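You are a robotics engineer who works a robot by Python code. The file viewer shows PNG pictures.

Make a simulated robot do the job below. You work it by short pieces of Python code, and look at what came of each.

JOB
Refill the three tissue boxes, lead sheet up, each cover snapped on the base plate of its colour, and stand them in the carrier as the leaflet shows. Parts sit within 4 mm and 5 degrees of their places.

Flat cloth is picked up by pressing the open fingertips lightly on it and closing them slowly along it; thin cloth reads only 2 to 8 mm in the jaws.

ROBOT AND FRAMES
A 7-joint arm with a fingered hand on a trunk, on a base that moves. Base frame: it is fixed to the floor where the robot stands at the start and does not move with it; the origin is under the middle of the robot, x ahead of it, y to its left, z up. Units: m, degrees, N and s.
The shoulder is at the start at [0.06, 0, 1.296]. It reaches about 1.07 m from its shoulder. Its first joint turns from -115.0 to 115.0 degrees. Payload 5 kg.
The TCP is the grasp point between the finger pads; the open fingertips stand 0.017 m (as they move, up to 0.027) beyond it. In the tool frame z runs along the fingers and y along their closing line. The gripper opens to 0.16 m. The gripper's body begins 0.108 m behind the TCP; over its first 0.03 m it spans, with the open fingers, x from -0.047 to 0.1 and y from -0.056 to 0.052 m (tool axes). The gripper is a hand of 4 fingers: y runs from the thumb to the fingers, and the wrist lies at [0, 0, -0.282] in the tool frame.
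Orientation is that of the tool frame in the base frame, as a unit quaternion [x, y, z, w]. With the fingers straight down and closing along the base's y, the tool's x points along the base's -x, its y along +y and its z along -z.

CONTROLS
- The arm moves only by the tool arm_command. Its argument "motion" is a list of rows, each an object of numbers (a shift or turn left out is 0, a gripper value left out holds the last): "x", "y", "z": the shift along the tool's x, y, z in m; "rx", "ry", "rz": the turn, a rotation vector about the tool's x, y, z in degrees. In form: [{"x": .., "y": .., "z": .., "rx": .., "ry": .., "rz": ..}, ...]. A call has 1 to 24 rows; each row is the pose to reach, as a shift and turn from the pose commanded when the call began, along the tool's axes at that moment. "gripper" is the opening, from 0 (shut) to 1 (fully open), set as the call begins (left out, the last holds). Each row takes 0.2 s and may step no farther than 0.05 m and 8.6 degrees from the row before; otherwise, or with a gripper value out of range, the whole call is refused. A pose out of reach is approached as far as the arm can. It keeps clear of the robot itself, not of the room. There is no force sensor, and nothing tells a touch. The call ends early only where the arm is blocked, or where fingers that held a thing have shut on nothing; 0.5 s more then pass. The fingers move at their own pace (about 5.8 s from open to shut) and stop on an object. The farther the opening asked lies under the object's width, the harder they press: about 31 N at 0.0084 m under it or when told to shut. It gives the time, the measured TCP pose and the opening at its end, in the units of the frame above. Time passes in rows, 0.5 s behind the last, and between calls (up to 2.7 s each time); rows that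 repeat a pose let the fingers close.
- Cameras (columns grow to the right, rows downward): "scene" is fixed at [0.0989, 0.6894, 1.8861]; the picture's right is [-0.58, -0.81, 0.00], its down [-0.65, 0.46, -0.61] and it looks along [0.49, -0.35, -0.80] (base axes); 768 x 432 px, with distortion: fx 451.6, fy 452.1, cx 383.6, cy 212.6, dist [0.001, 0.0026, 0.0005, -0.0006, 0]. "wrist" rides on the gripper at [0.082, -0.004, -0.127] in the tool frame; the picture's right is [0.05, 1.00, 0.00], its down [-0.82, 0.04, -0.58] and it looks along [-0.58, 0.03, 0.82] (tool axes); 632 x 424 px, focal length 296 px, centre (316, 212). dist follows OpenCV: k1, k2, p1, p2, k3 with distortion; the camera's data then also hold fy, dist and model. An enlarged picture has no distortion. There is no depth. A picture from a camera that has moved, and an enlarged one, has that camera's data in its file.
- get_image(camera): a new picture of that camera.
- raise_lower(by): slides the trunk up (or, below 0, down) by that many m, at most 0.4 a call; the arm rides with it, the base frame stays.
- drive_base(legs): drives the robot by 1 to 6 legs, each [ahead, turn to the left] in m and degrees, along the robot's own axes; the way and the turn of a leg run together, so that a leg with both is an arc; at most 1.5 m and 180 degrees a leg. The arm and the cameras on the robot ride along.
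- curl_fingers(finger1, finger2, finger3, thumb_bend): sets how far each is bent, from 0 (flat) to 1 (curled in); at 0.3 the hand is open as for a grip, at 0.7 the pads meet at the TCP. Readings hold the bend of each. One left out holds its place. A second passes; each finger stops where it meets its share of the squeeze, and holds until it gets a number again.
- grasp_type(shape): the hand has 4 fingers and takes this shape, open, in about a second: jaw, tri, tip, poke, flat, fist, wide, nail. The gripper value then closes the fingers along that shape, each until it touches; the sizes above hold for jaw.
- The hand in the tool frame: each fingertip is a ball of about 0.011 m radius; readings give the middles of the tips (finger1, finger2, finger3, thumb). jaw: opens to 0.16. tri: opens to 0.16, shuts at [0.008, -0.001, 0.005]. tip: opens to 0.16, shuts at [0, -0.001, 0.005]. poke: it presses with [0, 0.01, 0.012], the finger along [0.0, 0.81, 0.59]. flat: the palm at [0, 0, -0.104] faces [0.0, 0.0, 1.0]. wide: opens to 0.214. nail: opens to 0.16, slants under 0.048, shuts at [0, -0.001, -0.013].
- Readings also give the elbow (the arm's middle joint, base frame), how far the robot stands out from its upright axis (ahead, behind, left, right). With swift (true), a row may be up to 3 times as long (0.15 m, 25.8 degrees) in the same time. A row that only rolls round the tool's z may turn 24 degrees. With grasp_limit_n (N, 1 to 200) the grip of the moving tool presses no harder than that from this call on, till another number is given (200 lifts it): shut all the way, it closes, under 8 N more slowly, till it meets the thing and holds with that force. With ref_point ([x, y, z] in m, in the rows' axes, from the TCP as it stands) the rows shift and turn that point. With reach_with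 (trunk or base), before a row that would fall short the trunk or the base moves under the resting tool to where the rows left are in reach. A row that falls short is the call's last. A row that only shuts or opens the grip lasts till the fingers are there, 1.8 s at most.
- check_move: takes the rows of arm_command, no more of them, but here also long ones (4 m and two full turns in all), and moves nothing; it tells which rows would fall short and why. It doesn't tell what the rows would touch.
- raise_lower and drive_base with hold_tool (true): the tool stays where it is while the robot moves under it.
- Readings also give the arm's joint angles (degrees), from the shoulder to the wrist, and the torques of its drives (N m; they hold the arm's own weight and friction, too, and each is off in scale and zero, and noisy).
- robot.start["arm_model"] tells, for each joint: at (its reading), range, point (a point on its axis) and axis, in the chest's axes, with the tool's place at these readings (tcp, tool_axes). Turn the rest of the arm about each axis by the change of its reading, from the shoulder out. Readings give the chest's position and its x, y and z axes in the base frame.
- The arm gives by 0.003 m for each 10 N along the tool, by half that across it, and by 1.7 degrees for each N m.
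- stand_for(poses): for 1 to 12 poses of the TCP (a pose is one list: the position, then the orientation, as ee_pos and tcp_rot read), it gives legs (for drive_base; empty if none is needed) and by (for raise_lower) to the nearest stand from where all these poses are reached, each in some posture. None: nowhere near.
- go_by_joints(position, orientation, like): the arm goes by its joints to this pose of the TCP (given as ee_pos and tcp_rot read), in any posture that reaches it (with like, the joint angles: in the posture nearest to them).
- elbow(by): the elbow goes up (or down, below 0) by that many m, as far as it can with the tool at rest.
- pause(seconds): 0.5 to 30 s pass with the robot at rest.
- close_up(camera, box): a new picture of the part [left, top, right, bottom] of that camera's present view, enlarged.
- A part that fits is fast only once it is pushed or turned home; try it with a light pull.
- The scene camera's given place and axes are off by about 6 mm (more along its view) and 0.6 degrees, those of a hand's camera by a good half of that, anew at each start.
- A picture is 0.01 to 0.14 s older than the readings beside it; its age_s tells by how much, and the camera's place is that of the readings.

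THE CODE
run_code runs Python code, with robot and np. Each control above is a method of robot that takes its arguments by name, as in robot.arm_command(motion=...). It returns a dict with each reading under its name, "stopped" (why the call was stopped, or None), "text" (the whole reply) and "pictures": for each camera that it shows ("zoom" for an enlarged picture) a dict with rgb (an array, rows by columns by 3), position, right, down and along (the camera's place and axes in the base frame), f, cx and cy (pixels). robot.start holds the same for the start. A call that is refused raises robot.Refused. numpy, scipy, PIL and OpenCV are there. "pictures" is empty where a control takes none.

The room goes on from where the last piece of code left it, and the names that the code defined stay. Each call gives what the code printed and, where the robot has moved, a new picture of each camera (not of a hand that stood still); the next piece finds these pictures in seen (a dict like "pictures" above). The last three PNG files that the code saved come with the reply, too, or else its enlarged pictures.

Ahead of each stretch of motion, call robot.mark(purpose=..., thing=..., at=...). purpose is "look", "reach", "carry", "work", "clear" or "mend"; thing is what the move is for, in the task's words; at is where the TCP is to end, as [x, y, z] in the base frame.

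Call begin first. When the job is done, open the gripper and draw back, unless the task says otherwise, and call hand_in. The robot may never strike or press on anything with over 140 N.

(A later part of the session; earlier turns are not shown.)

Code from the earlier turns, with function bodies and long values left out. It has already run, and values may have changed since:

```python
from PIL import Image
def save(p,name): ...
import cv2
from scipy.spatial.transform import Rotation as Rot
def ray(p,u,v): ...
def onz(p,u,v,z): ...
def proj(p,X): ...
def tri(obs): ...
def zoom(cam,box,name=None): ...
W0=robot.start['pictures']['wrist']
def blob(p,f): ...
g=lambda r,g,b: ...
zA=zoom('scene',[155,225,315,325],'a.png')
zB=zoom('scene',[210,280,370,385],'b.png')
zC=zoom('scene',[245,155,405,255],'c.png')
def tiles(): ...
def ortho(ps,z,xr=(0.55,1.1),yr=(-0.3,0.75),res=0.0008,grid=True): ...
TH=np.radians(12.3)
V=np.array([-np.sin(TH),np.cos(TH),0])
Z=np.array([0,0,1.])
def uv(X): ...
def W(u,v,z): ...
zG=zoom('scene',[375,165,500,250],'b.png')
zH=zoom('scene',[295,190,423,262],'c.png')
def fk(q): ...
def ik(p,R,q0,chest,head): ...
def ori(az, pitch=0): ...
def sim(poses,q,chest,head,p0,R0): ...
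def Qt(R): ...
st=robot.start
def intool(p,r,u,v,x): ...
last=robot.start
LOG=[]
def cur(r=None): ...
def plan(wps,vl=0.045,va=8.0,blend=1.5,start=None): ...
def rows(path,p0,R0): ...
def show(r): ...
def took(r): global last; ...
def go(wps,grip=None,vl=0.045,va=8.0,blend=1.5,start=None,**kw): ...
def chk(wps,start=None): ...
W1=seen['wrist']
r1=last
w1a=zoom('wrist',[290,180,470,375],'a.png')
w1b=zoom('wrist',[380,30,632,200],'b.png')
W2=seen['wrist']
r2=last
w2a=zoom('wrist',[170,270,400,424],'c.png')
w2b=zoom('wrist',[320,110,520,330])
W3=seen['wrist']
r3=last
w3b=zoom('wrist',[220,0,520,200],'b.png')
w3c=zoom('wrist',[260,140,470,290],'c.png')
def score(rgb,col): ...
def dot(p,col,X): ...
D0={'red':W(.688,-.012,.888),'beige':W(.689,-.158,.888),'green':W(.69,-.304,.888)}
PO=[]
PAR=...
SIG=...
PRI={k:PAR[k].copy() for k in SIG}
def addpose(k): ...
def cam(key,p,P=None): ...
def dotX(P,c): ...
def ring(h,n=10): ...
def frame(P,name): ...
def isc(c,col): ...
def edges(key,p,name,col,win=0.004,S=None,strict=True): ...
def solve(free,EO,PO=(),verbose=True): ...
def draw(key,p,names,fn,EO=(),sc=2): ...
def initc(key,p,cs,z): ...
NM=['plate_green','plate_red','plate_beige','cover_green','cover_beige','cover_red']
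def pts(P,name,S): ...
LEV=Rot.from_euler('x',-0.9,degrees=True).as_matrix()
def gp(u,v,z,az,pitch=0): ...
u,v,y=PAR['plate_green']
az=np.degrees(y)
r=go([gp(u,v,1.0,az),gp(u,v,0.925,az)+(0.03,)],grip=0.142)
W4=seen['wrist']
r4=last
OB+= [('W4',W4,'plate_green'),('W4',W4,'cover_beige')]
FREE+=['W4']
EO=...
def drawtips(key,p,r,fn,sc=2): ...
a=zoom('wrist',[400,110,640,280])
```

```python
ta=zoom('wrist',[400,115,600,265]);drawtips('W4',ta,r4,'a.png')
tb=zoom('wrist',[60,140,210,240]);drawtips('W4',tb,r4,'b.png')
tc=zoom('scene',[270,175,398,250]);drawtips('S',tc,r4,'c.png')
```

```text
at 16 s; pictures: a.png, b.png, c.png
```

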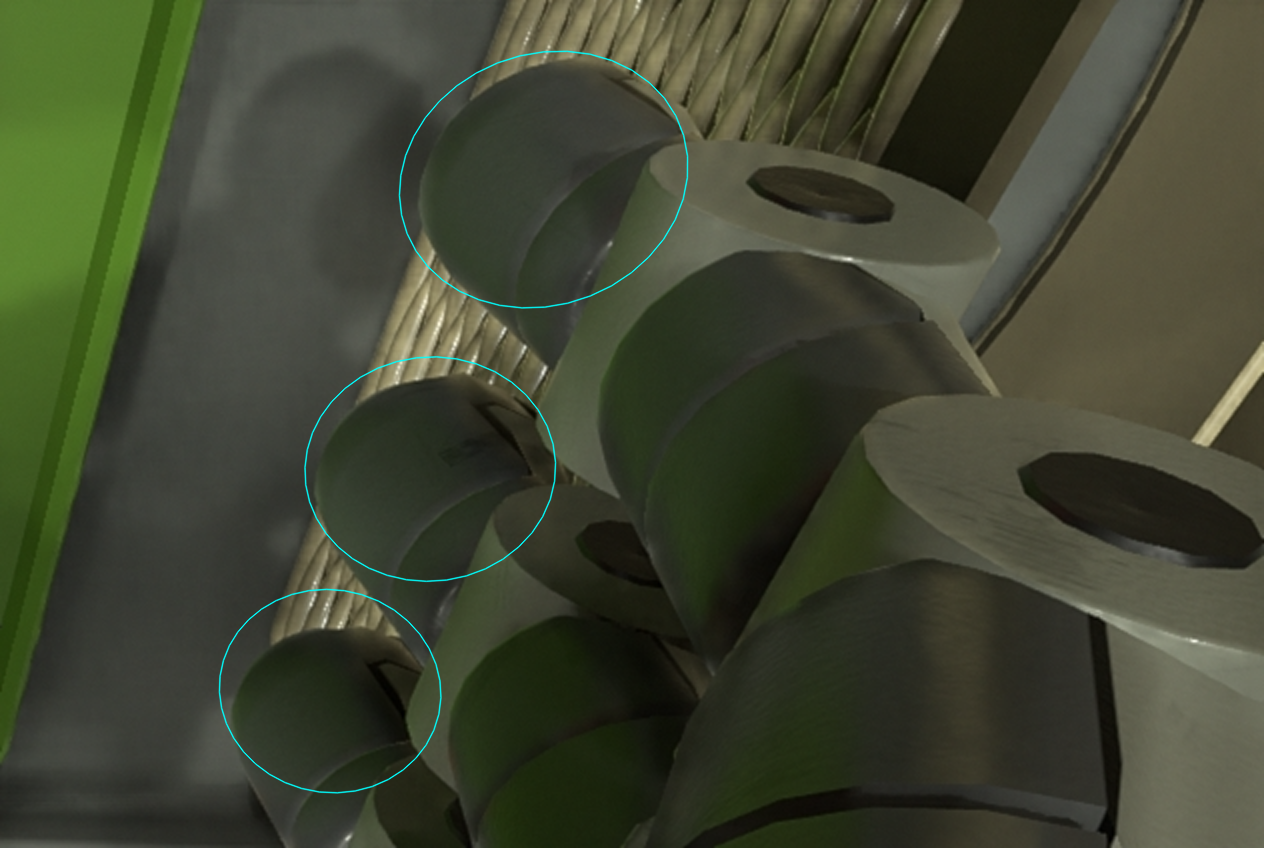

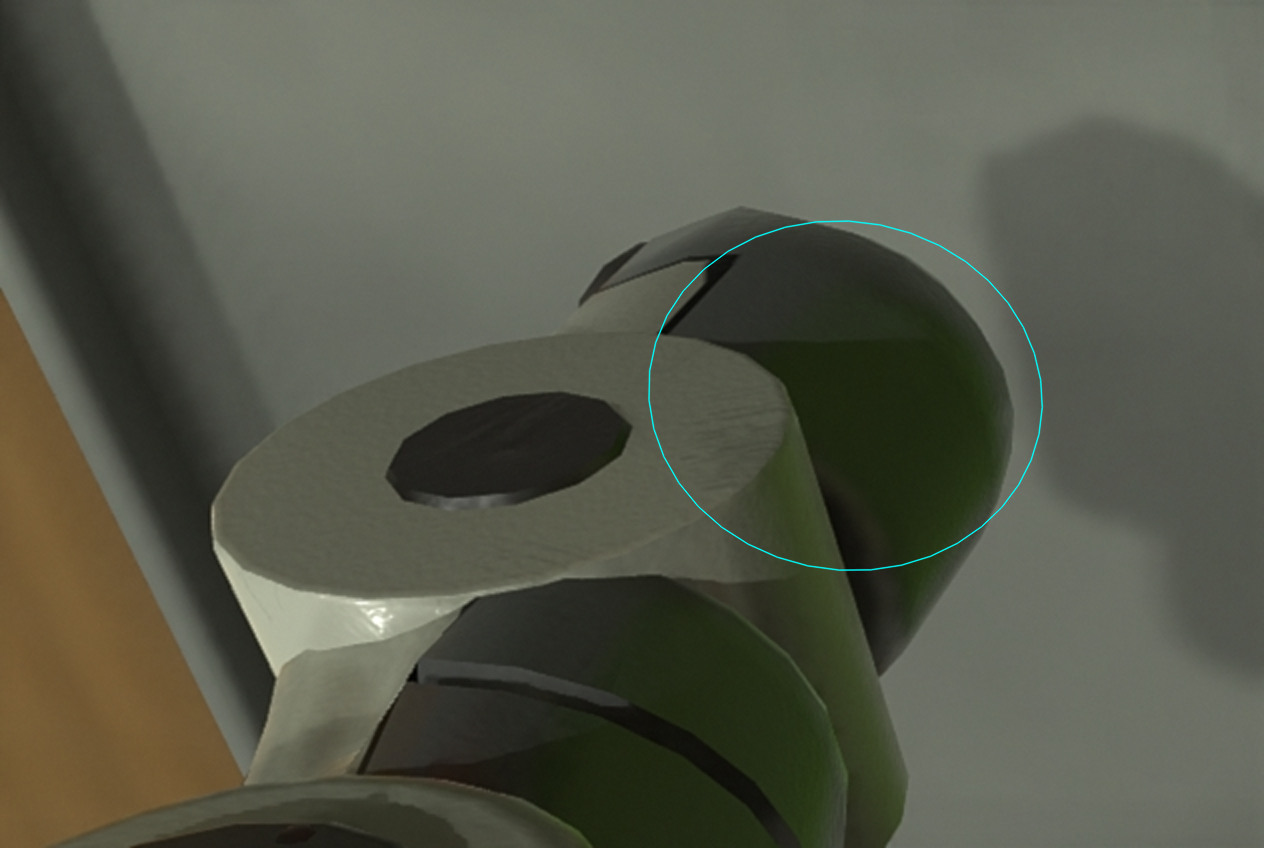

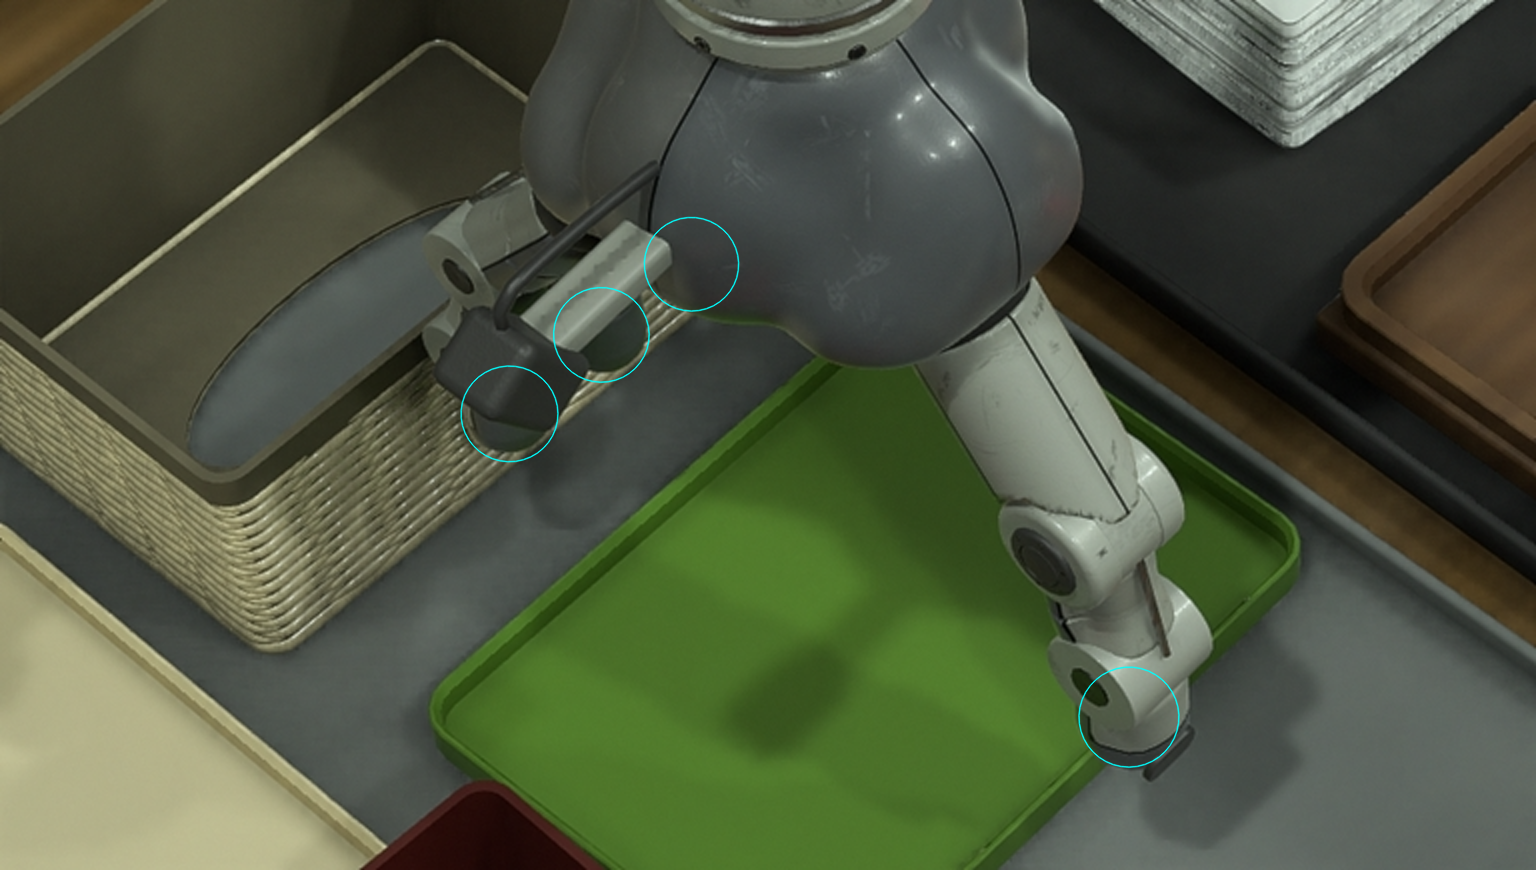

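```python
def jac(r):
    q=np.array(r['joint angles']);Rc=np.array(r['chest axes']).T;p,R,_=fk(q);J=np.zeros((6,7))
    for i in range(7):
        d=q.copy();d[i]+=0.01;p2,R2,_=fk(d);J[:3,i]=Rc@(p2-p)/np.radians(.01);J[3:,i]=Rc@Rot.from_matrix(R2@R.T).as_rotvec()/np.radians(.01)
    return J
def force(r,ref):
    J=jac(r);dt=np.array(r['joint torques'])-np.array(ref['joint torques'])
    return uv(-np.linalg.lstsq(J[:3].T,dt,rcond=None)[0]).round(1)
u,v,y=PAR['plate_green'];az=np.degrees(y)
r=go([gp(u,v,0.8845,az)],vl=0.02)
print(r['fingertips'],r['joint torques'],force(r,r4))
```

```text
t 16.9 stop None tcp uv [0.7932 0.2072 0.8837] x [-0.038  0.999 -0.002] z [ 0.024 -0.001 -1.   ] w 0.1426 q [2.4, 57.2, 26.9, 99.5, -54.6, 38.7, 40.3] chest z 1.295
[[0.0294, 0.0809, 0.0067], [-0.0006, 0.0812, 0.0068], [-0.0296, 0.0805, 0.0076], [0.0, -0.0834, 0.0043]] [-0.95, -26.84, 4.65, -6.38, -0.14, -0.31, -0.02] [ 0.6 -0.1 -1.3]
at 17 s; pictures: scene, wrist
```

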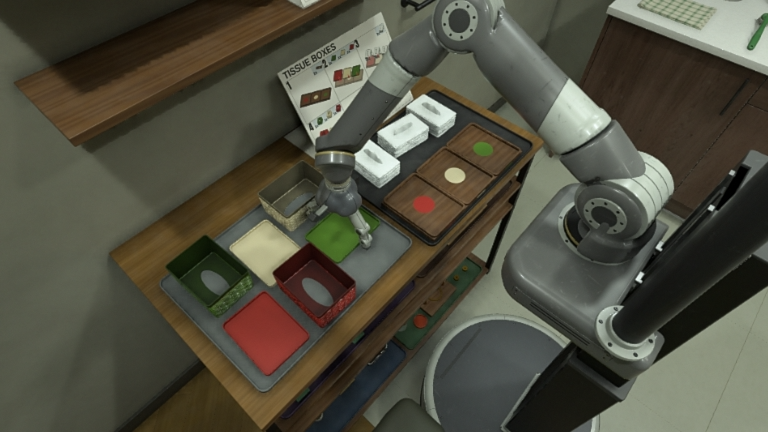

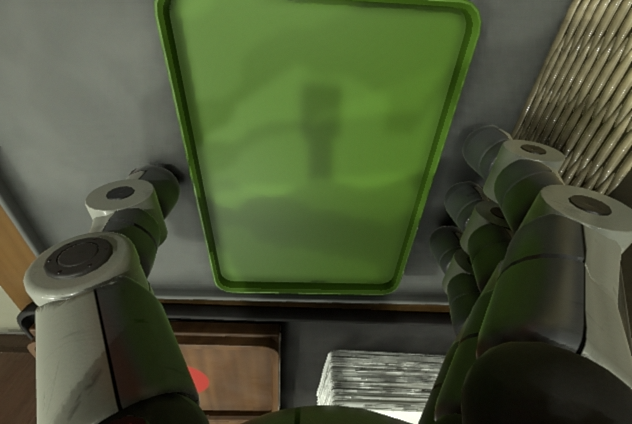

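```python
r5=last;W5=seen['wrist']
def rel(d,n=1,**kw):
    R=cur()[1];t=R.T@W(*d)
    return took(robot.arm_command(motion=[dict(x=t[0]*k/n,y=t[1]*k/n,z=t[2]*k/n) for k in range(1,n+1)],**kw))
r=took(robot.arm_command(motion=[dict(z=0.002,rx=0.25)]))
print(r['fingertips'],r['joint torques'],force(r,r5))
```

```text
t 17.6 stop None tcp uv [0.7942 0.2081 0.8834] x [-0.039  0.999 -0.001] z [ 0.011 -0.001 -1.   ] w 0.1426 q [2.6, 57.7, 27.3, 98.8, -54.2, 39.7, 39.1] chest z 1.295
[[0.0294, 0.0809, 0.0067], [-0.0006, 0.0812, 0.0068], [-0.0296, 0.0805, 0.0076], [0.0, -0.0834, 0.0043]] [0.08, -27.49, 4.61, -6.06, 0.12, -0.06, 0.03] [ 1.1  1.4 -2.3]
at 18 s; pictures: scene, wrist
```

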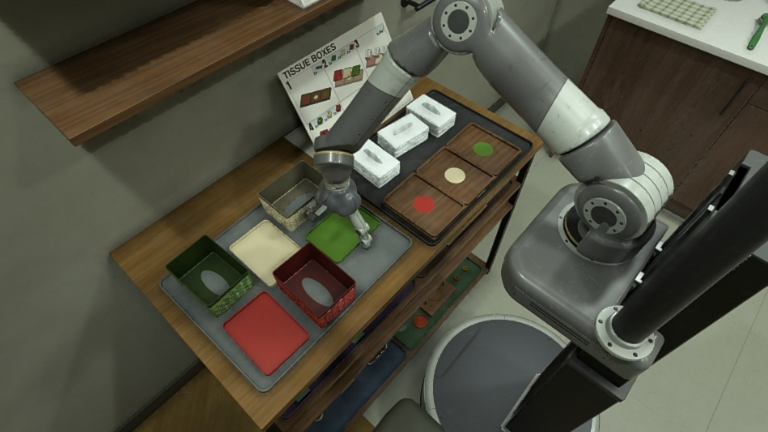

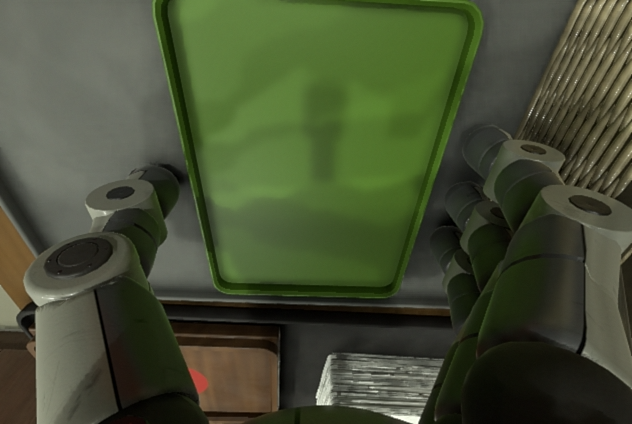

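```python
r6=last;W6=seen['wrist']
def cam(key,p,P=None):
    P=P or PAR
    M=np.array([p['right'],p['down'],p['along']]).T;uu,_,vv=np.linalg.svd(M);M=uu@vv;pos=np.array(p['position'],float)
    if key=='S': c=P['S']
    else:
        c=P['M']
        if key in P:   # reading noise acts about the TCP
            tcp=pos+M@TCPC;dR=Rot.from_rotvec(P[key][3:]).as_matrix();pos=tcp+dR@(pos-tcp)+P[key][:3];M=dR@M
    M2=M@Rot.from_rotvec(c[3:]).as_matrix();q=dict(p)
    q.update(position=pos+M@c[:3],right=M2[:,0],down=M2[:,1],along=M2[:,2],cx=p['cx']-0.5,cy=p['cy']-0.5);return q
L_=[]
for p,r in [(W0,st),(W1,r1),(W2,r2),(W3,r3),(W4,r4),(W5,r5),(W6,r6)]:
    M=np.array([p['right'],p['down'],p['along']]).T;P_,R_=cur(r);L_.append(np.r_[R_.T@(p['position']-P_),Rot.from_matrix(R_.T@M).as_rotvec()]);print(L_[-1])
```

```text
[ 0.0813 -0.0046 -0.1273 -0.4919 -0.4651  1.4667]
[ 0.0812 -0.004  -0.1281 -0.4899 -0.4667  1.4683]
[ 0.08   -0.0036 -0.1278 -0.4888 -0.4636  1.4685]
[ 0.0812 -0.0036 -0.1281 -0.492  -0.4698  1.4669]
[ 0.0809 -0.0041 -0.1296 -0.4905 -0.4647  1.4676]
[ 0.0817 -0.002  -0.129  -0.4885 -0.4691  1.467 ]
[ 0.0805 -0.0035 -0.1281 -0.4885 -0.4672  1.468 ]
at 18 s; pictures: none, as the robot has not moved
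```

```python
Lm=np.mean(L_,0);CT=Lm[:3].copy();CR=Rot.from_rotvec(Lm[3:]).as_matrix();TCPC=-CR.T@CT;print(Lm)
for k in ['W0','W1','W2','W3','W4','W5','W6']: addpose(k)
OB+=[('W5',W5,'plate_green'),('W6',W6,'plate_green')]
BASEF=['S','M','car','zt','plate','cover']+NM
for win in [0.003,0.0015,0.0015]:
    EO=[edges(k,p,n,n.split('_')[1],win if n[0]=='p' else 0.0015) for k,p,n in OB]
    solve(BASEF,EO,PO,verbose=False)
solve(BASEF,EO,PO)
PAR_a={k:v.copy() for k,v in PAR.items()}
solve(BASEF+['W0','W1','W2','W3','W4','W5','W6'],EO,PO)
def tcpfrom(p):
    M=np.array([p['right'],p['down'],p['along']]).T;uu,_,vv=np.linalg.svd(M);R=uu@vv@CR.T;return p['position']-R@CT,R
for p in [W0,W1,W4,W5,W6]:
    a,b=tcpfrom(p);print(uv(a),uv(b[:,0]),uv(b[:,2]))
```

```text
[ 0.081  -0.0036 -0.1283 -0.49   -0.4666  1.4676]
rms 0.4459031191770619 918
S [ 0.0011  0.0022  0.0066 -0.0039 -0.001  -0.0035] sd [0.0016 0.0029 0.003  0.0015 0.0012 0.0008]
M [ 0.0024  0.0017 -0.0027 -0.0053 -0.0039  0.0034] sd [0.0006 0.0022 0.003  0.0006 0.0006 0.0006]
car [ 0.6841 -0.1492  0.0065  0.1456  0.8852] sd [0.0004 0.0005 0.0013 0.0002 0.0037]
zt [0.8683] sd [0.0037]
plate [0.1728 0.1277 0.0103 0.0109] sd [0.0003 0.0002 0.0005 0.0004]
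cover [0.165  0.1194 0.0732 0.0072 0.0012] sd [0.0004 0.0003 0.0005 0.0005 0.0003]
plate_green [0.7957 0.2043 1.604 ] sd [0.0006 0.0005 0.0018]
plate_red [ 0.7241  0.5267 -0.0135] sd [0.0006 0.0005 0.0024]
plate_beige [0.8899 0.3849 0.0092] sd [0.0007 0.0005 0.0031]
cover_green [0.9191 0.53   0.0576] sd [0.0007 0.0006 0.0029]
cover_beige [0.9564 0.2216 1.5927] sd [0.0007 0.0006 0.0032]
cover_red [ 0.7126  0.3753 -0.0129] sd [0.0006 0.0005 0.0021]
rms 0.33415889335908217 960
S [ 0.0022  0.0028  0.004  -0.006  -0.0016 -0.0049] sd [0.0022 0.0031 0.0037 0.0018 0.0017 0.0021]
M [ 0.0002 -0.     -0.0035 -0.0021 -0.0033  0.0016] sd [0.0015 0.0024 0.0034 0.0016 0.0018 0.0022]
car [ 0.6831 -0.1496  0.0074  0.146   0.8811] sd [0.0011 0.0014 0.0023 0.0004 0.004 ]
zt [0.8675] sd [0.0039]
plate [0.1731 0.1279 0.0099 0.0111] sd [0.0004 0.0003 0.0005 0.0004]
cover [0.1653 0.1197 0.0728 0.0075 0.0011] sd [0.0005 0.0004 0.0005 0.0005 0.0003]
plate_green [0.7932 0.2066 1.6053] sd [0.0013 0.0015 0.0026]
plate_red [ 0.7212  0.5294 -0.0115] sd [0.0017 0.0017 0.0029]
plate_beige [0.8872 0.3877 0.0107] sd [0.0017 0.0017 0.0035]
cover_green [0.9165 0.5329 0.059 ] sd [0.0019 0.0018 0.0035]
cover_beige [0.954  0.2243 1.5935] sd [0.0015 0.0016 0.0038]
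cover_red [ 0.71    0.3775 -0.0112] sd [0.0015 0.0016 0.0028]
W0 [ 0.     -0.0002 -0.     -0.0006 -0.0001 -0.0005] sd [0.0007 0.0007 0.0007 0.002  0.002  0.002 ]
W1 [ 0.0006 -0.0003 -0.0003 -0.0018  0.0007 -0.0011] sd [0.0005 0.0005 0.0006 0.0014 0.0016 0.0013]
W2 [ 0.      0.0004  0.0005  0.     -0.0011  0.0017] sd [0.0006 0.0006 0.0006 0.0014 0.0016 0.0013]
W3 [ 0.0002 -0.0002 -0.0001  0.0021 -0.0002  0.0003] sd [0.0005 0.0004 0.0005 0.0013 0.0016 0.0013]
W4 [-0.0003  0.0001 -0.0001  0.0002  0.0003 -0.0003] sd [0.0004 0.0005 0.0005 0.002  0.002  0.0019]
W5 [-0.0006 -0.      0.0003 -0.0001  0.0002 -0.0001] sd [0.0004 0.0005 0.0005 0.002  0.0021 0.0019]
W6 [ 0.0001  0.0003 -0.0003  0.0002 -0.     -0.0002] sd [0.0004 0.0005 0.0005 0.002  0.002  0.0019]
[ 0.3476 -0.3847  1.2594] [-0.9773  0.2117 -0.0003] [ 0.0007  0.0017 -1.    ]
[0.575  0.2605 1.1571] [0.0028 1.     0.0004] [-0.0027  0.0004 -1.    ]
[0.7921 0.2089 0.926 ] [-0.0369  0.9993  0.0007] [ 0.0141  0.0013 -0.9999]
[0.7945 0.2078 0.8845] [-0.0375  0.9993 -0.0023] [ 0.0216 -0.0015 -0.9998]
[0.7941 0.2077 0.8831] [-0.0384  0.9993 -0.0008] [ 0.0101 -0.0004 -0.9999]
at 18 s; pictures: none, as the robot has not moved
```

```python
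a=zoom('scene',[320,205,400,255],'a.png');b=zoom('wrist',[100,130,250,230],'b.png');c=zoom('wrist',[380,110,560,270],'c.png')
```

```text
at 18 s; pictures: a.png, b.png, c.png
```

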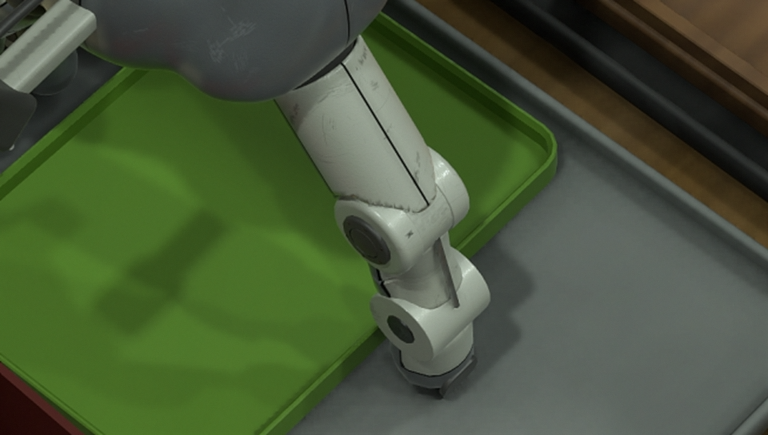

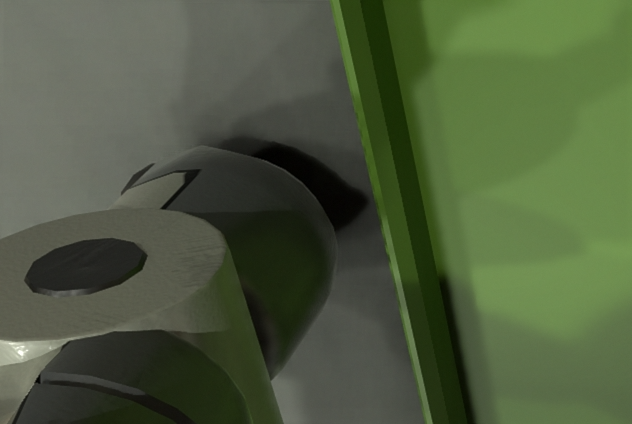

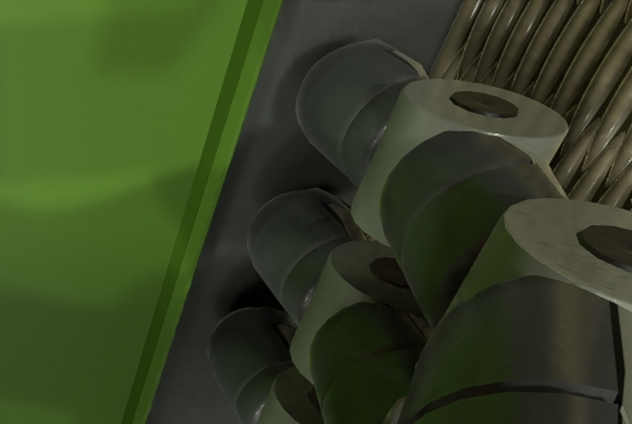

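```python
r=took(robot.arm_command(motion=[dict(z=0.002,y=-0.0006)]));r7=r
print(r['fingertips'],r['joint torques'],force(r,r6))
W7=robot.get_image(camera='wrist')['pictures']['wrist']
def inhand(p,r,name,col,win=(0.004,0.002,0.0015),fn=None,init=None):
    # 6-DoF pose of a part in the tool frame from one wrist picture
    P_,R_=tcpfrom(p);tmp=name.split('_')[0]+'_tmp'
    o,R=frame(PAR,name) if init is None else (P_+R_@init[0],R_@init[1])
    PAR[tmp]=np.r_[o,Rot.from_matrix(R).as_rotvec()]
    for w in win:
        E=[edges('Wx',p,tmp,col,w)];solve([tmp],E,verbose=False)
    if fn: draw('Wx',p,[tmp],fn,E)
    o,R=frame(PAR,tmp);a,b=R_.T@(o-P_),R_.T@R;print(name,'in tool',a,'x',b[:,0],'z',b[:,2],len(E[0][3]));return a,b
for p,rr in [(W5,r5),(W6,r6),(W7,r7)]: ih=inhand(p,rr,'plate_green','green')
```

```text
t 18.1 stop None tcp uv [0.7923 0.208  0.8815] x [-0.039  0.999  0.   ] z [ 0.01   0.001 -1.   ] w 0.1426 q [2.6, 57.9, 27.1, 98.8, -54.3, 39.4, 39.3] chest z 1.295
[[0.0294, 0.0809, 0.0067], [-0.0006, 0.0812, 0.0068], [-0.0296, 0.0805, 0.0076], [0.0, -0.0834, 0.0043]] [-0.06, -27.02, 5.3, -5.24, 0.06, -0.04, -0.05] [ 1.3 -0.4 -0.2]
plate_green in tool [-0.0029 -0.001   0.0178] x [ 0.9999  0.004  -0.0095] z [-0.0096  0.0234 -0.9997] 35
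plate_green in tool [-0.0027 -0.0012  0.0155] x [ 1.      0.0038 -0.0079] z [-0.0079  0.0132 -0.9999] 39
plate_green in tool [-0.0024 -0.0009  0.0136] x [ 1.      0.0024 -0.0066] z [-0.0066  0.0114 -0.9999] 38
at 18 s; pictures: scene, wrist
```

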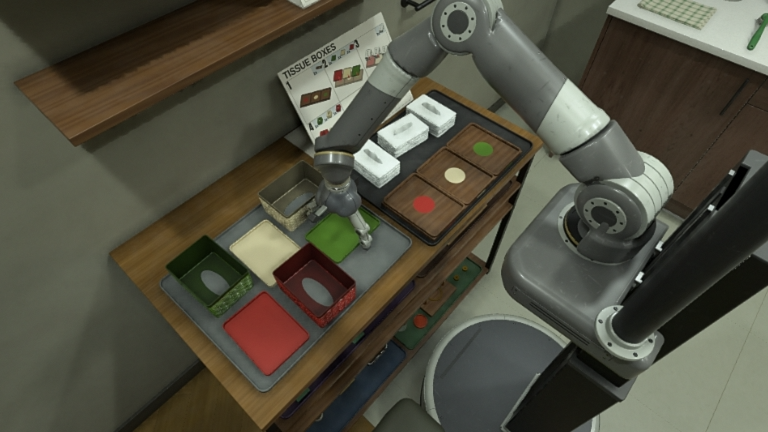

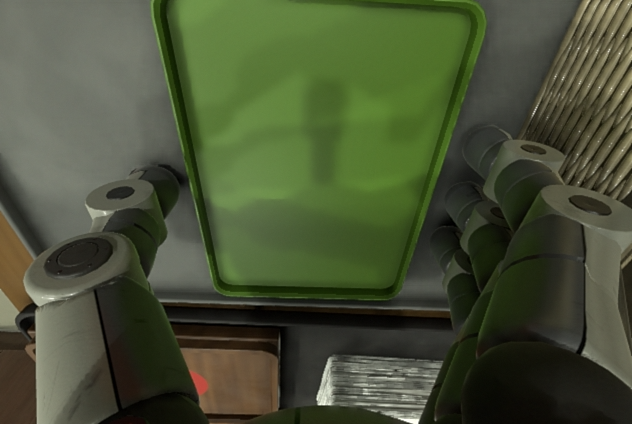

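```python
r=took(robot.arm_command(motion=[dict(z=0.0025,x=-0.001,rx=-0.2)]));r8=r
print(r['fingertips'],r['joint torques'],force(r,r7))
W8=robot.get_image(camera='wrist')['pictures']['wrist']
ih=inhand(W8,r8,'plate_green','green')
```

```text
t 18.6 stop None tcp uv [0.7946 0.2076 0.8809] x [-0.033  0.999 -0.001] z [ 0.016  0.    -1.   ] w 0.1426 q [2.5, 57.8, 26.9, 98.9, -54.3, 38.9, 39.8] chest z 1.2951
[[0.0294, 0.0809, 0.0067], [-0.0006, 0.0812, 0.0068], [-0.0296, 0.0805, 0.0076], [0.0, -0.0834, 0.0043]] [0.95, -25.24, 3.47, -5.05, -0.43, 0.21, -0.25] [-1.2  1.6  4.4]
plate_green in tool [-0.002  -0.0008  0.0133] x [ 1.      0.0051 -0.0028] z [-0.0028  0.0179 -0.9998] 36
at 19 s; pictures: scene, wrist
```

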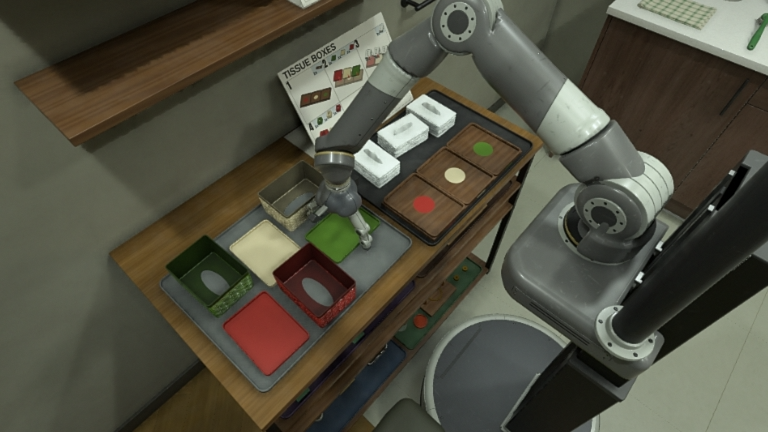

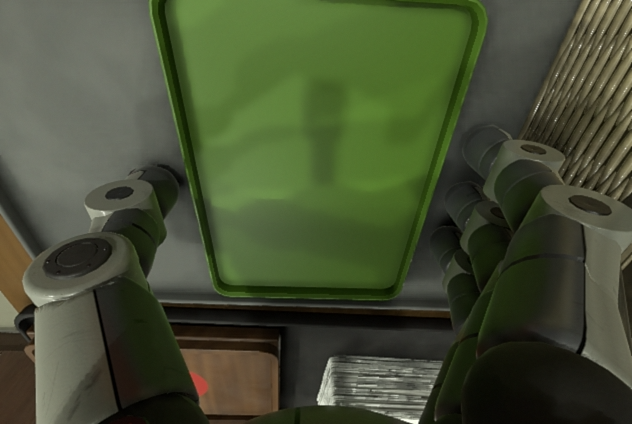

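```python
r=took(robot.arm_command(motion=[dict(z=-0.0017)]*4,gripper=0.115/0.16,grasp_limit_n=15));r9=r
print(r['fingertips'],r['joint torques'],force(r,r7))
W9=robot.get_image(camera='wrist')['pictures']['wrist']
SIG['zt']=np.array([0.0005]);PRI['zt']=np.array([0.8644])
for k,p in [('W7',W7),('W8',W8)]: addpose(k);OB.append((k,p,'plate_green'))
POSES=['W%d'%i for i in range(9)]
for k in POSES: SIG[k][3:]=np.radians(.15)
EO=[edges(k,p,n,n.split('_')[1],0.0015) for k,p,n in OB]
solve(BASEF+POSES,EO,PO,verbose=False)
for k in BASEF: print(k,PAR[k])
ih=inhand(W9,r9,'plate_green','green')
```

```text
t 19.8 stop None tcp uv [0.7931 0.2042 0.882 ] x [-0.036  0.999 -0.003] z [ 0.013 -0.003 -1.   ] w 0.123 q [2.7, 57.7, 27.0, 99.1, -54.3, 39.1, 39.5] chest z 1.295
[[0.0299, 0.0703, 0.0071], [0.0002, 0.0703, 0.0068], [-0.029, 0.0698, 0.0071], [0.0001, -0.0763, 0.0043]] [0.07, -26.16, 3.76, -5.91, -0.23, -0.34, -0.04] [-2.4  0.5  3.8]
S [ 0.0025  0.0041  0.0055 -0.0066 -0.0019 -0.0045]
M [ 0.     -0.0021 -0.0012 -0.0017 -0.0031  0.0021]
car [ 0.6831 -0.1499  0.007   0.1461  0.8773]
zt [0.8645]
plate [0.1733 0.128  0.0099 0.0113]
cover [0.1654 0.1197 0.0729 0.0077 0.0009]
plate_green [0.7932 0.2068 1.605 ]
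plate_red [ 0.7213  0.5299 -0.0121]
plate_beige [0.8873 0.3881 0.0099]
cover_green [0.9168 0.5333 0.0586]
cover_beige [0.9542 0.2245 1.5932]
cover_red [ 0.7101  0.3778 -0.0118]
plate_green in tool [-0.0005 -0.0025  0.0172] x [ 0.9999  0.0067 -0.0097] z [-0.0098  0.0133 -0.9999] 37
at 20 s; pictures: scene, wrist
```

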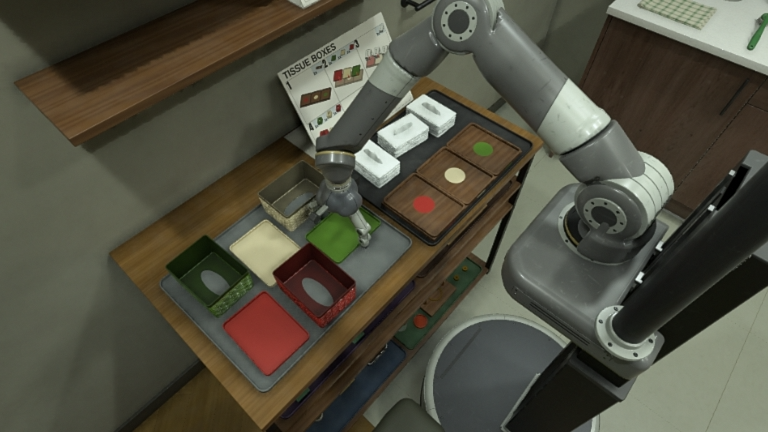

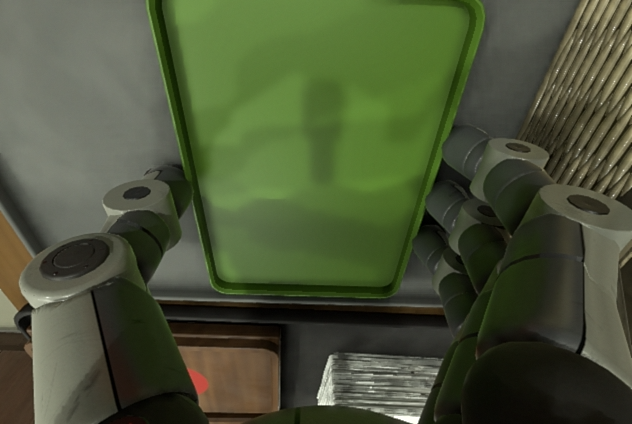

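```python
CMD=None
def go(wps,grip=None,vl=0.045,va=8.0,blend=1.5,gain=0.35,tol=0.012,**kw):
    global CMD
    start=CMD or cur()
    path=plan(wps,vl,va,blend,start);p0,R0=start
    nc=int(np.ceil(len(path)/24));per=int(np.ceil(len(path)/nc))
    for c in range(nc):
        seg=path[c*per:(c+1)*per];a=dict(kw)
        if grip is not None and c==0:a['gripper']=float(min(1,grip/0.16))
        r=took(robot.arm_command(motion=rows(seg,p0,R0),**a))
        p0,R0=seg[-1];CMD=(p0,R0)
        if r['stopped'] or np.linalg.norm(cur()[0]-p0)>tol:
            CMD=None;print(r['text']);raise RuntimeError('short')
    p,R=cur();e=Rot.from_matrix(R@R0.T).as_rotvec();print('  lag mm',(uv(p-p0)*1000).round(1),'deg',np.degrees(uv(e)).round(2),'tq',r['joint torques'])
    CMD=(p0+gain*(p-p0),Rot.from_rotvec(e*gain).as_matrix()@R0)
    return r
g=uv(dotX(PAR,'green'))
robot.mark(purpose='carry',thing='green base plate',at=list(W(g[0],g[1],0.9)))
CMD=(W(0.7935,0.2058,0.881),cur()[1])
go([(W(0.7935,0.2058,0.90),CMD[1],0.015),(W(0.785,0.2,0.955),CMD[1])])
r10=last;W10=robot.get_image(camera='wrist')['pictures']['wrist']
ih=inhand(W10,r10,'plate_green','green',init=ih)
PAR['pock']=np.array([0.180,0.135,0.008,0.012])
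for c in D0:
    x=uv(dotX(PAR,c));PAR['pock_'+c]=np.array([x[0],x[1],PAR['car'][2],x[2]])
draw('S',zG,['pock_red','pock_beige'],'a.png');draw('W1',w1a,['pock_red','pock_beige','pock_green'],'b.png')
```

```text
t 21.3 stop None tcp uv [0.7858 0.201  0.9541] x [-0.038  0.999 -0.002] z [ 0.024 -0.001 -1.   ] w 0.1219 q [6.7, 48.9, 31.7, 104.2, -52.5, 43.8, 36.3] chest z 1.2954
  lag mm [ 0.8  1.  -0.9] deg [ 0.1  -0.66  0.09] tq [0.08, -24.87, 5.16, -6.42, 0.08, -0.04, 0.02]
plate_green in tool [ 0.0025 -0.0028  0.0172] x [ 1.      0.0077 -0.0042] z [-0.0043  0.0032 -1.    ] 39
at 21 s; pictures: scene, wrist, a.png, b.png
```

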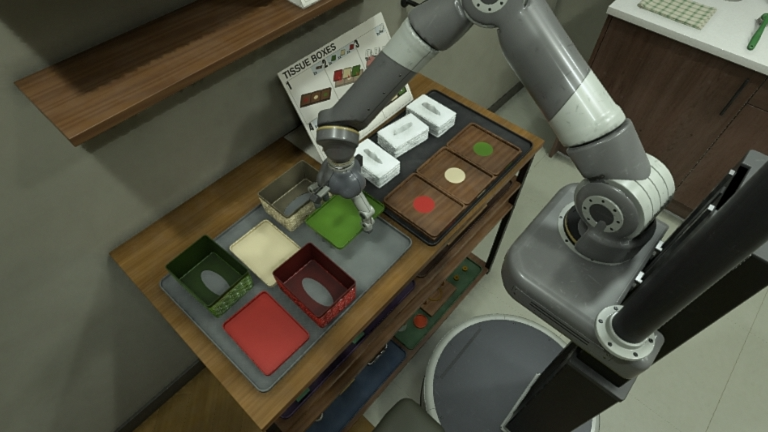

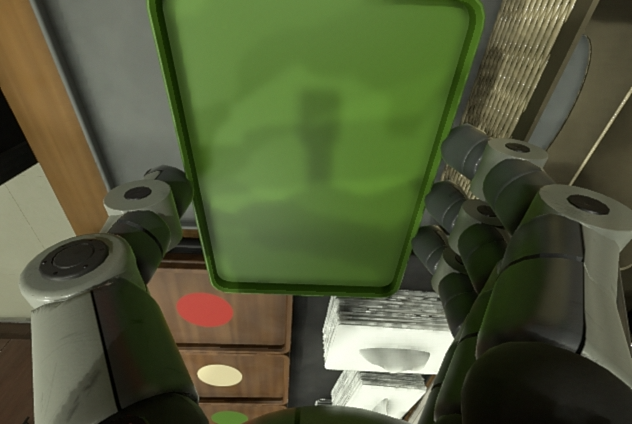

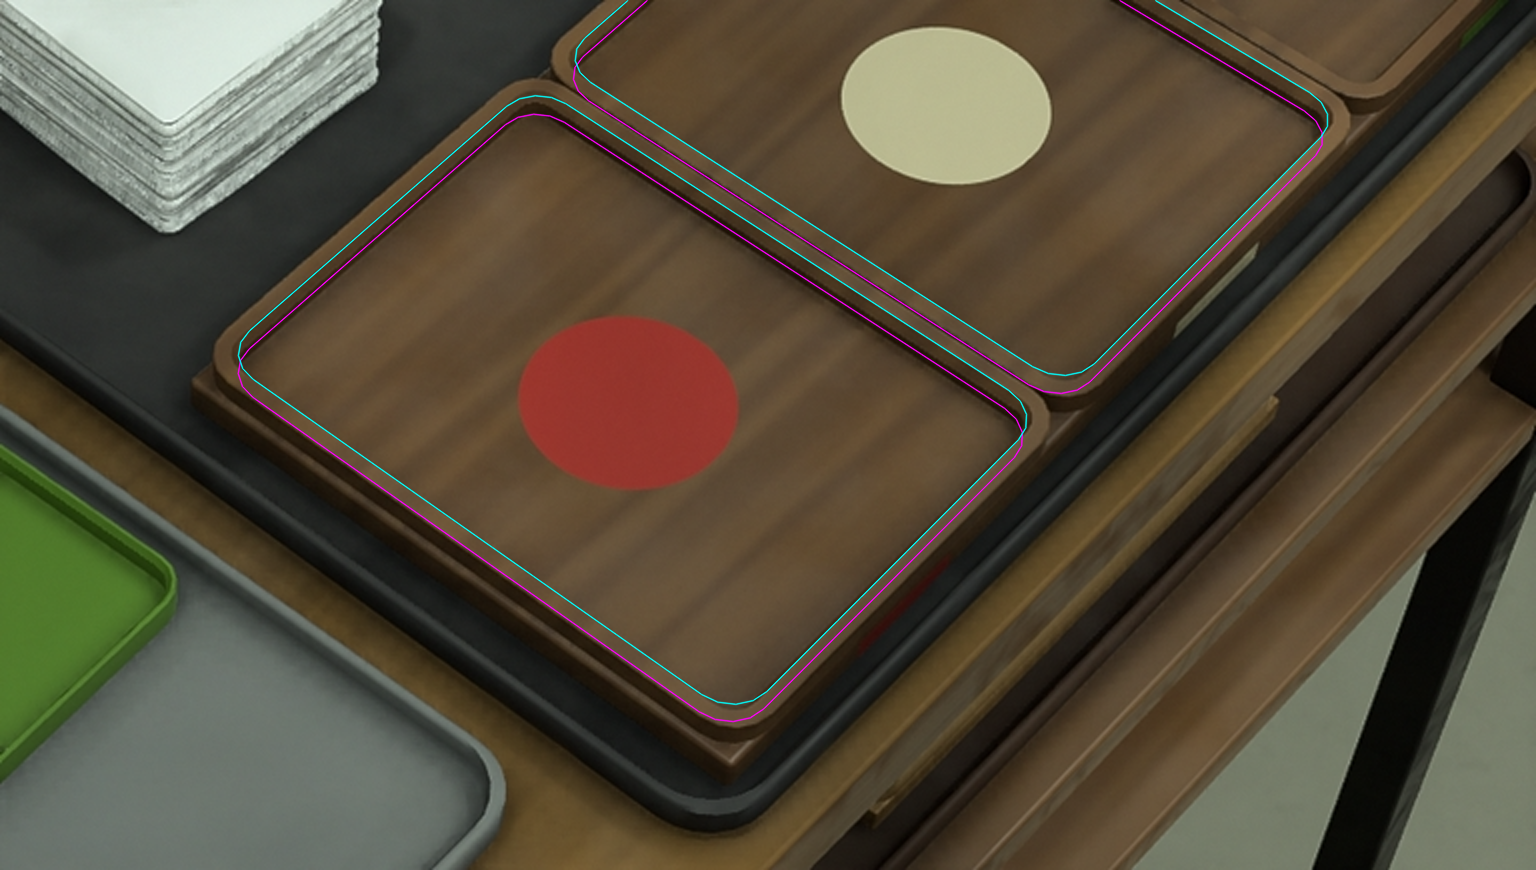

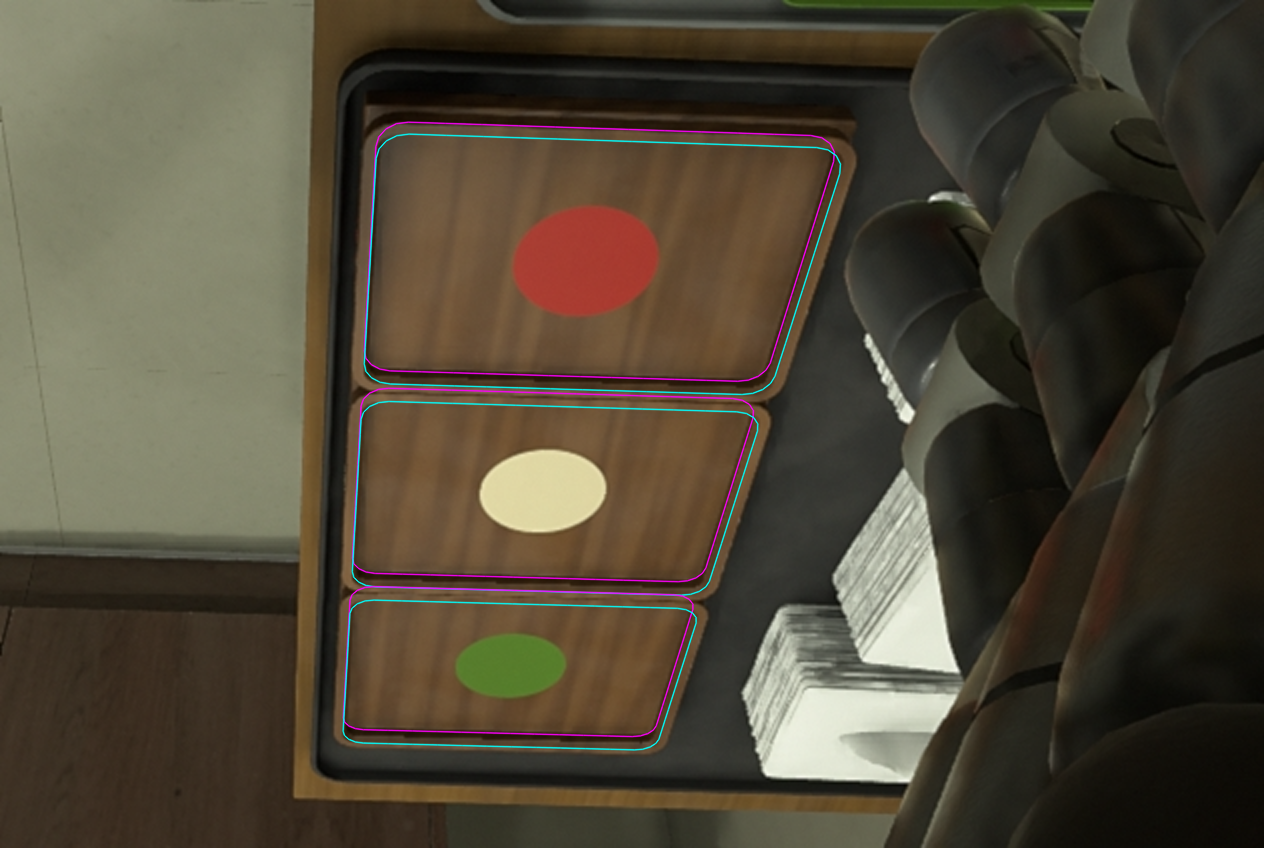

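```python
def toolfor(ih,X,yaw):
    Ro=Rot.from_euler('z',TH+yaw).as_matrix();R=Ro@ih[1].T;return X-R@ih[0],R
cy=PAR['car'][2]
pA=toolfor(ih,dotX(PAR,'green')+Z*0.018,cy)
mid=(W(0.69,-0.02,0.975),ori(50)@LEV)
r=go([mid,(pA[0]+Z*0.045+V*0.01,pA[1]),pA+(0.03,)])
r11=r;W11=robot.get_image(camera='wrist')['pictures']['wrist']
ih=inhand(W11,r11,'plate_green','green',init=ih)
s11=zoom('scene',[420,110,548,185])
draw('Wx',W11,['plate_tmp','pock_green','pock_beige'],'a.png');draw('S',s11,['plate_tmp','pock_green','pock_beige'],'b.png')
```

```text
t 24.5 stop stopped in row 15: the held thing left the tool; the commanded pose is now the measured one tcp uv [ 0.6784 -0.3012  0.9109] x [ 1.     0.01  -0.002] z [-0.002  0.    -1.   ] w 0.1104 q [49.9, 48.7, 13.3, 105.3, -29.7, 32.9, 59.3] chest z 1.2948
t: 24.5
ee_pos: [0.727, -0.1498, 0.9109]
tcp_rot: [0.994, 0.112, -0.001, 0.0]
gripper_width: 0.1104
shape: jaw
bend: [0.42, 0.42, 0.42, 0.44]
fingertips: [[0.0302, 0.0672, 0.007], [0.0002, 0.0663, 0.0067], [-0.0299, 0.0668, 0.0067], [0.0004, -0.069, 0.005]]
joint angles: [49.9, 48.7, 13.3, 105.3, -29.7, 32.9, 59.3]
joint torques: [-0.54, -27.21, 1.17, -5.47, -0.1, -0.1, 0.03]
elbow: [0.5121, -0.0973, 1.5206]
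joints allow a turn about the tool's z of: [200.0, -250.0]
trunk travel left (down, up): [-0.905, 0.085]
robot x, y, heading: [0.2015, 0.0711, 12.8]
stands out: [0.575, 0.302, 0.345, 0.423]
chest position: [0.1978, 0.0721, 1.2948]
chest axes: [[0.9758, 0.2188, -0.0002], [-0.2188, 0.9758, 0.0002], [0.0002, -0.0001, 1.0]]
stopped in row 15: the held thing left the tool; the commanded pose is now the measured one
Traceback (most recent call last):
  File "code31", line 7, in <module>
    r=go([mid,(pA[0]+Z*0.045+V*0.01,pA[1]),pA+(0.03,)])
  File "code30", line 14, in go
    CMD=None;print(r['text']);raise RuntimeError('short')
                              ^^^^^^^^^^^^^^^^^^^^^^^^^^^
RuntimeError: short
at 24 s; pictures: scene, wrist
```

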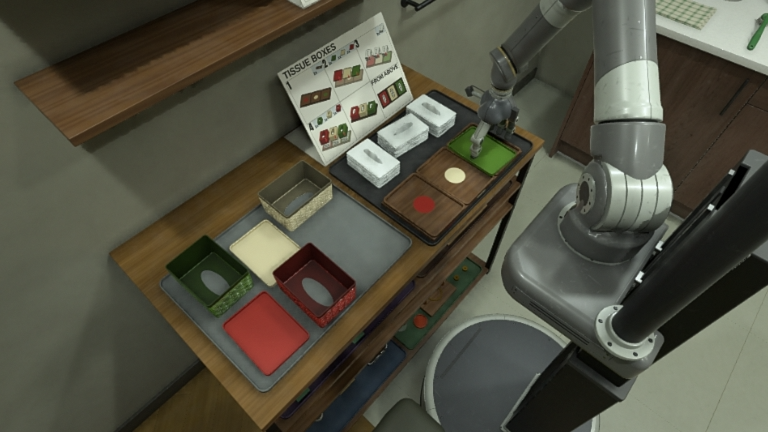

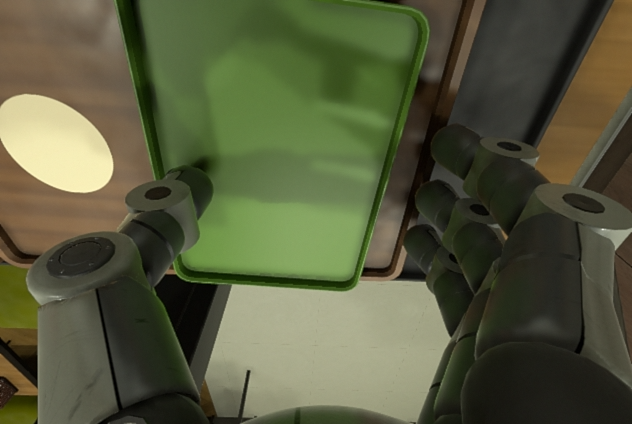

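```python
r11=last;W11=seen['wrist']
PRI['zt'][0]=0.8628
EO=[edges(k,p,n,n.split('_')[1],0.0015) for k,p,n in OB]
solve(BASEF+POSES,EO,PO,verbose=False)
s11=zoom('scene',[420,110,548,185])
c=cam('Wx',W11)
cs=np.array([uv(onz(c,*a)) for a in [(426,10,0.886),(357,290,0.886),(176,284,0.893)]]);print(cs)
ctr=(cs[0]+cs[2])/2;d=cs[0]-cs[1]
PAR['plate_g2']=np.r_[W(ctr[0],ctr[1],0.8795),(Rot.from_euler('z',TH+np.arctan2(d[1],d[0]))*Rot.from_euler('x',0.05)).as_rotvec()]
addpose('W11')
PO.append(('W11',W11,'beige',dot(W11,'beige',dotX(PAR,'beige'))[0]));print(PO[-1][3],proj(c,dotX(PAR,'beige')));PO.pop()
for w in [0.005,0.002,0.0015]:
    E2=[edges('W11',W11,'plate_g2','green',w),edges('S',s11,'plate_g2','green',w)]
    solve(['plate_g2','W11'],E2,verbose=False)
EOX=E2;XF=['plate_g2','W11']
solve(BASEF+POSES+XF,EO+EOX,PO,verbose=False)
for k in BASEF+XF: print(k,PAR[k])
def pr(name):
    o,R=frame(PAR,name);print(name,uv(o),'x',uv(R[:,0]).round(3),'z',uv(R[:,2]).round(3))
def setpock():
    for c in D0:
        x=uv(dotX(PAR,c));PAR['pock_'+c]=np.array([x[0],x[1],PAR['car'][2],x[2]])
PAR['pock']=np.array([0.179,0.134,0.0065,0.012]);setpock();pr('plate_g2');pr('pock_green')
draw('W11',W11,['plate_g2','pock_green','pock_beige'],'a.png',E2);draw('S',s11,['plate_g2','pock_green','pock_beige'],'b.png',E2)
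for r in LOG[-4:]: print(r['t'],r['fingertips'],r['bend'])
```

```text
[[ 0.7634 -0.3434  0.886 ]
 [ 0.5834 -0.3394  0.886 ]
 [ 0.5905 -0.2051  0.893 ]]
[ 54.8525 143.4322] [[ 58.512  151.2653]]
S [ 0.0029  0.0048  0.0066 -0.0067 -0.0027 -0.0036]
M [ 0.0006 -0.003  -0.0001 -0.0016 -0.003   0.0028]
car [ 0.6835 -0.1495  0.0063  0.146   0.8757]
zt [0.8629]
plate [0.1735 0.1281 0.0099 0.0113]
cover [0.1653 0.1197 0.073  0.0077 0.0009]
plate_green [0.7939 0.2069 1.6045]
plate_red [ 0.7221  0.5302 -0.0124]
plate_beige [0.8882 0.3883 0.0091]
cover_green [0.9179 0.5334 0.0578]
cover_beige [0.955  0.2246 1.593 ]
cover_red [ 0.7108  0.378  -0.0122]
plate_g2 [ 0.7231 -0.1263  0.883   0.0064  0.0039  0.1556]
W11 [-0.     -0.0001  0.0002 -0.      0.0001  0.0004]
plate_g2 [ 0.6797 -0.2774  0.883 ] x [ 0.998 -0.059 -0.003] z [ 0.003 -0.007  1.   ]
pock_green [ 0.6844 -0.2954  0.8757] x [1.    0.006 0.   ] z [0. 0. 1.]
18.6 [[0.0294, 0.0809, 0.0067], [-0.0006, 0.0812, 0.0068], [-0.0296, 0.0805, 0.0076], [0.0, -0.0834, 0.0043]] [0.35, 0.35, 0.35, 0.35]
19.8 [[0.0299, 0.0703, 0.0071], [0.0002, 0.0703, 0.0068], [-0.029, 0.0698, 0.0071], [0.0001, -0.0763, 0.0043]] [0.4, 0.4, 0.4, 0.39]
21.3 [[0.0299, 0.0703, 0.0071], [0.0002, 0.0703, 0.0068], [-0.029, 0.0698, 0.0071], [0.0001, -0.0763, 0.0043]] [0.4, 0.4, 0.4, 0.39]
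24.5 [[0.0302, 0.0672, 0.007], [0.0002, 0.0663, 0.0067], [-0.0299, 0.0668, 0.0067], [0.0004, -0.069, 0.005]] [0.42, 0.42, 0.42, 0.44]
at 24 s; pictures: a.png, b.png
```

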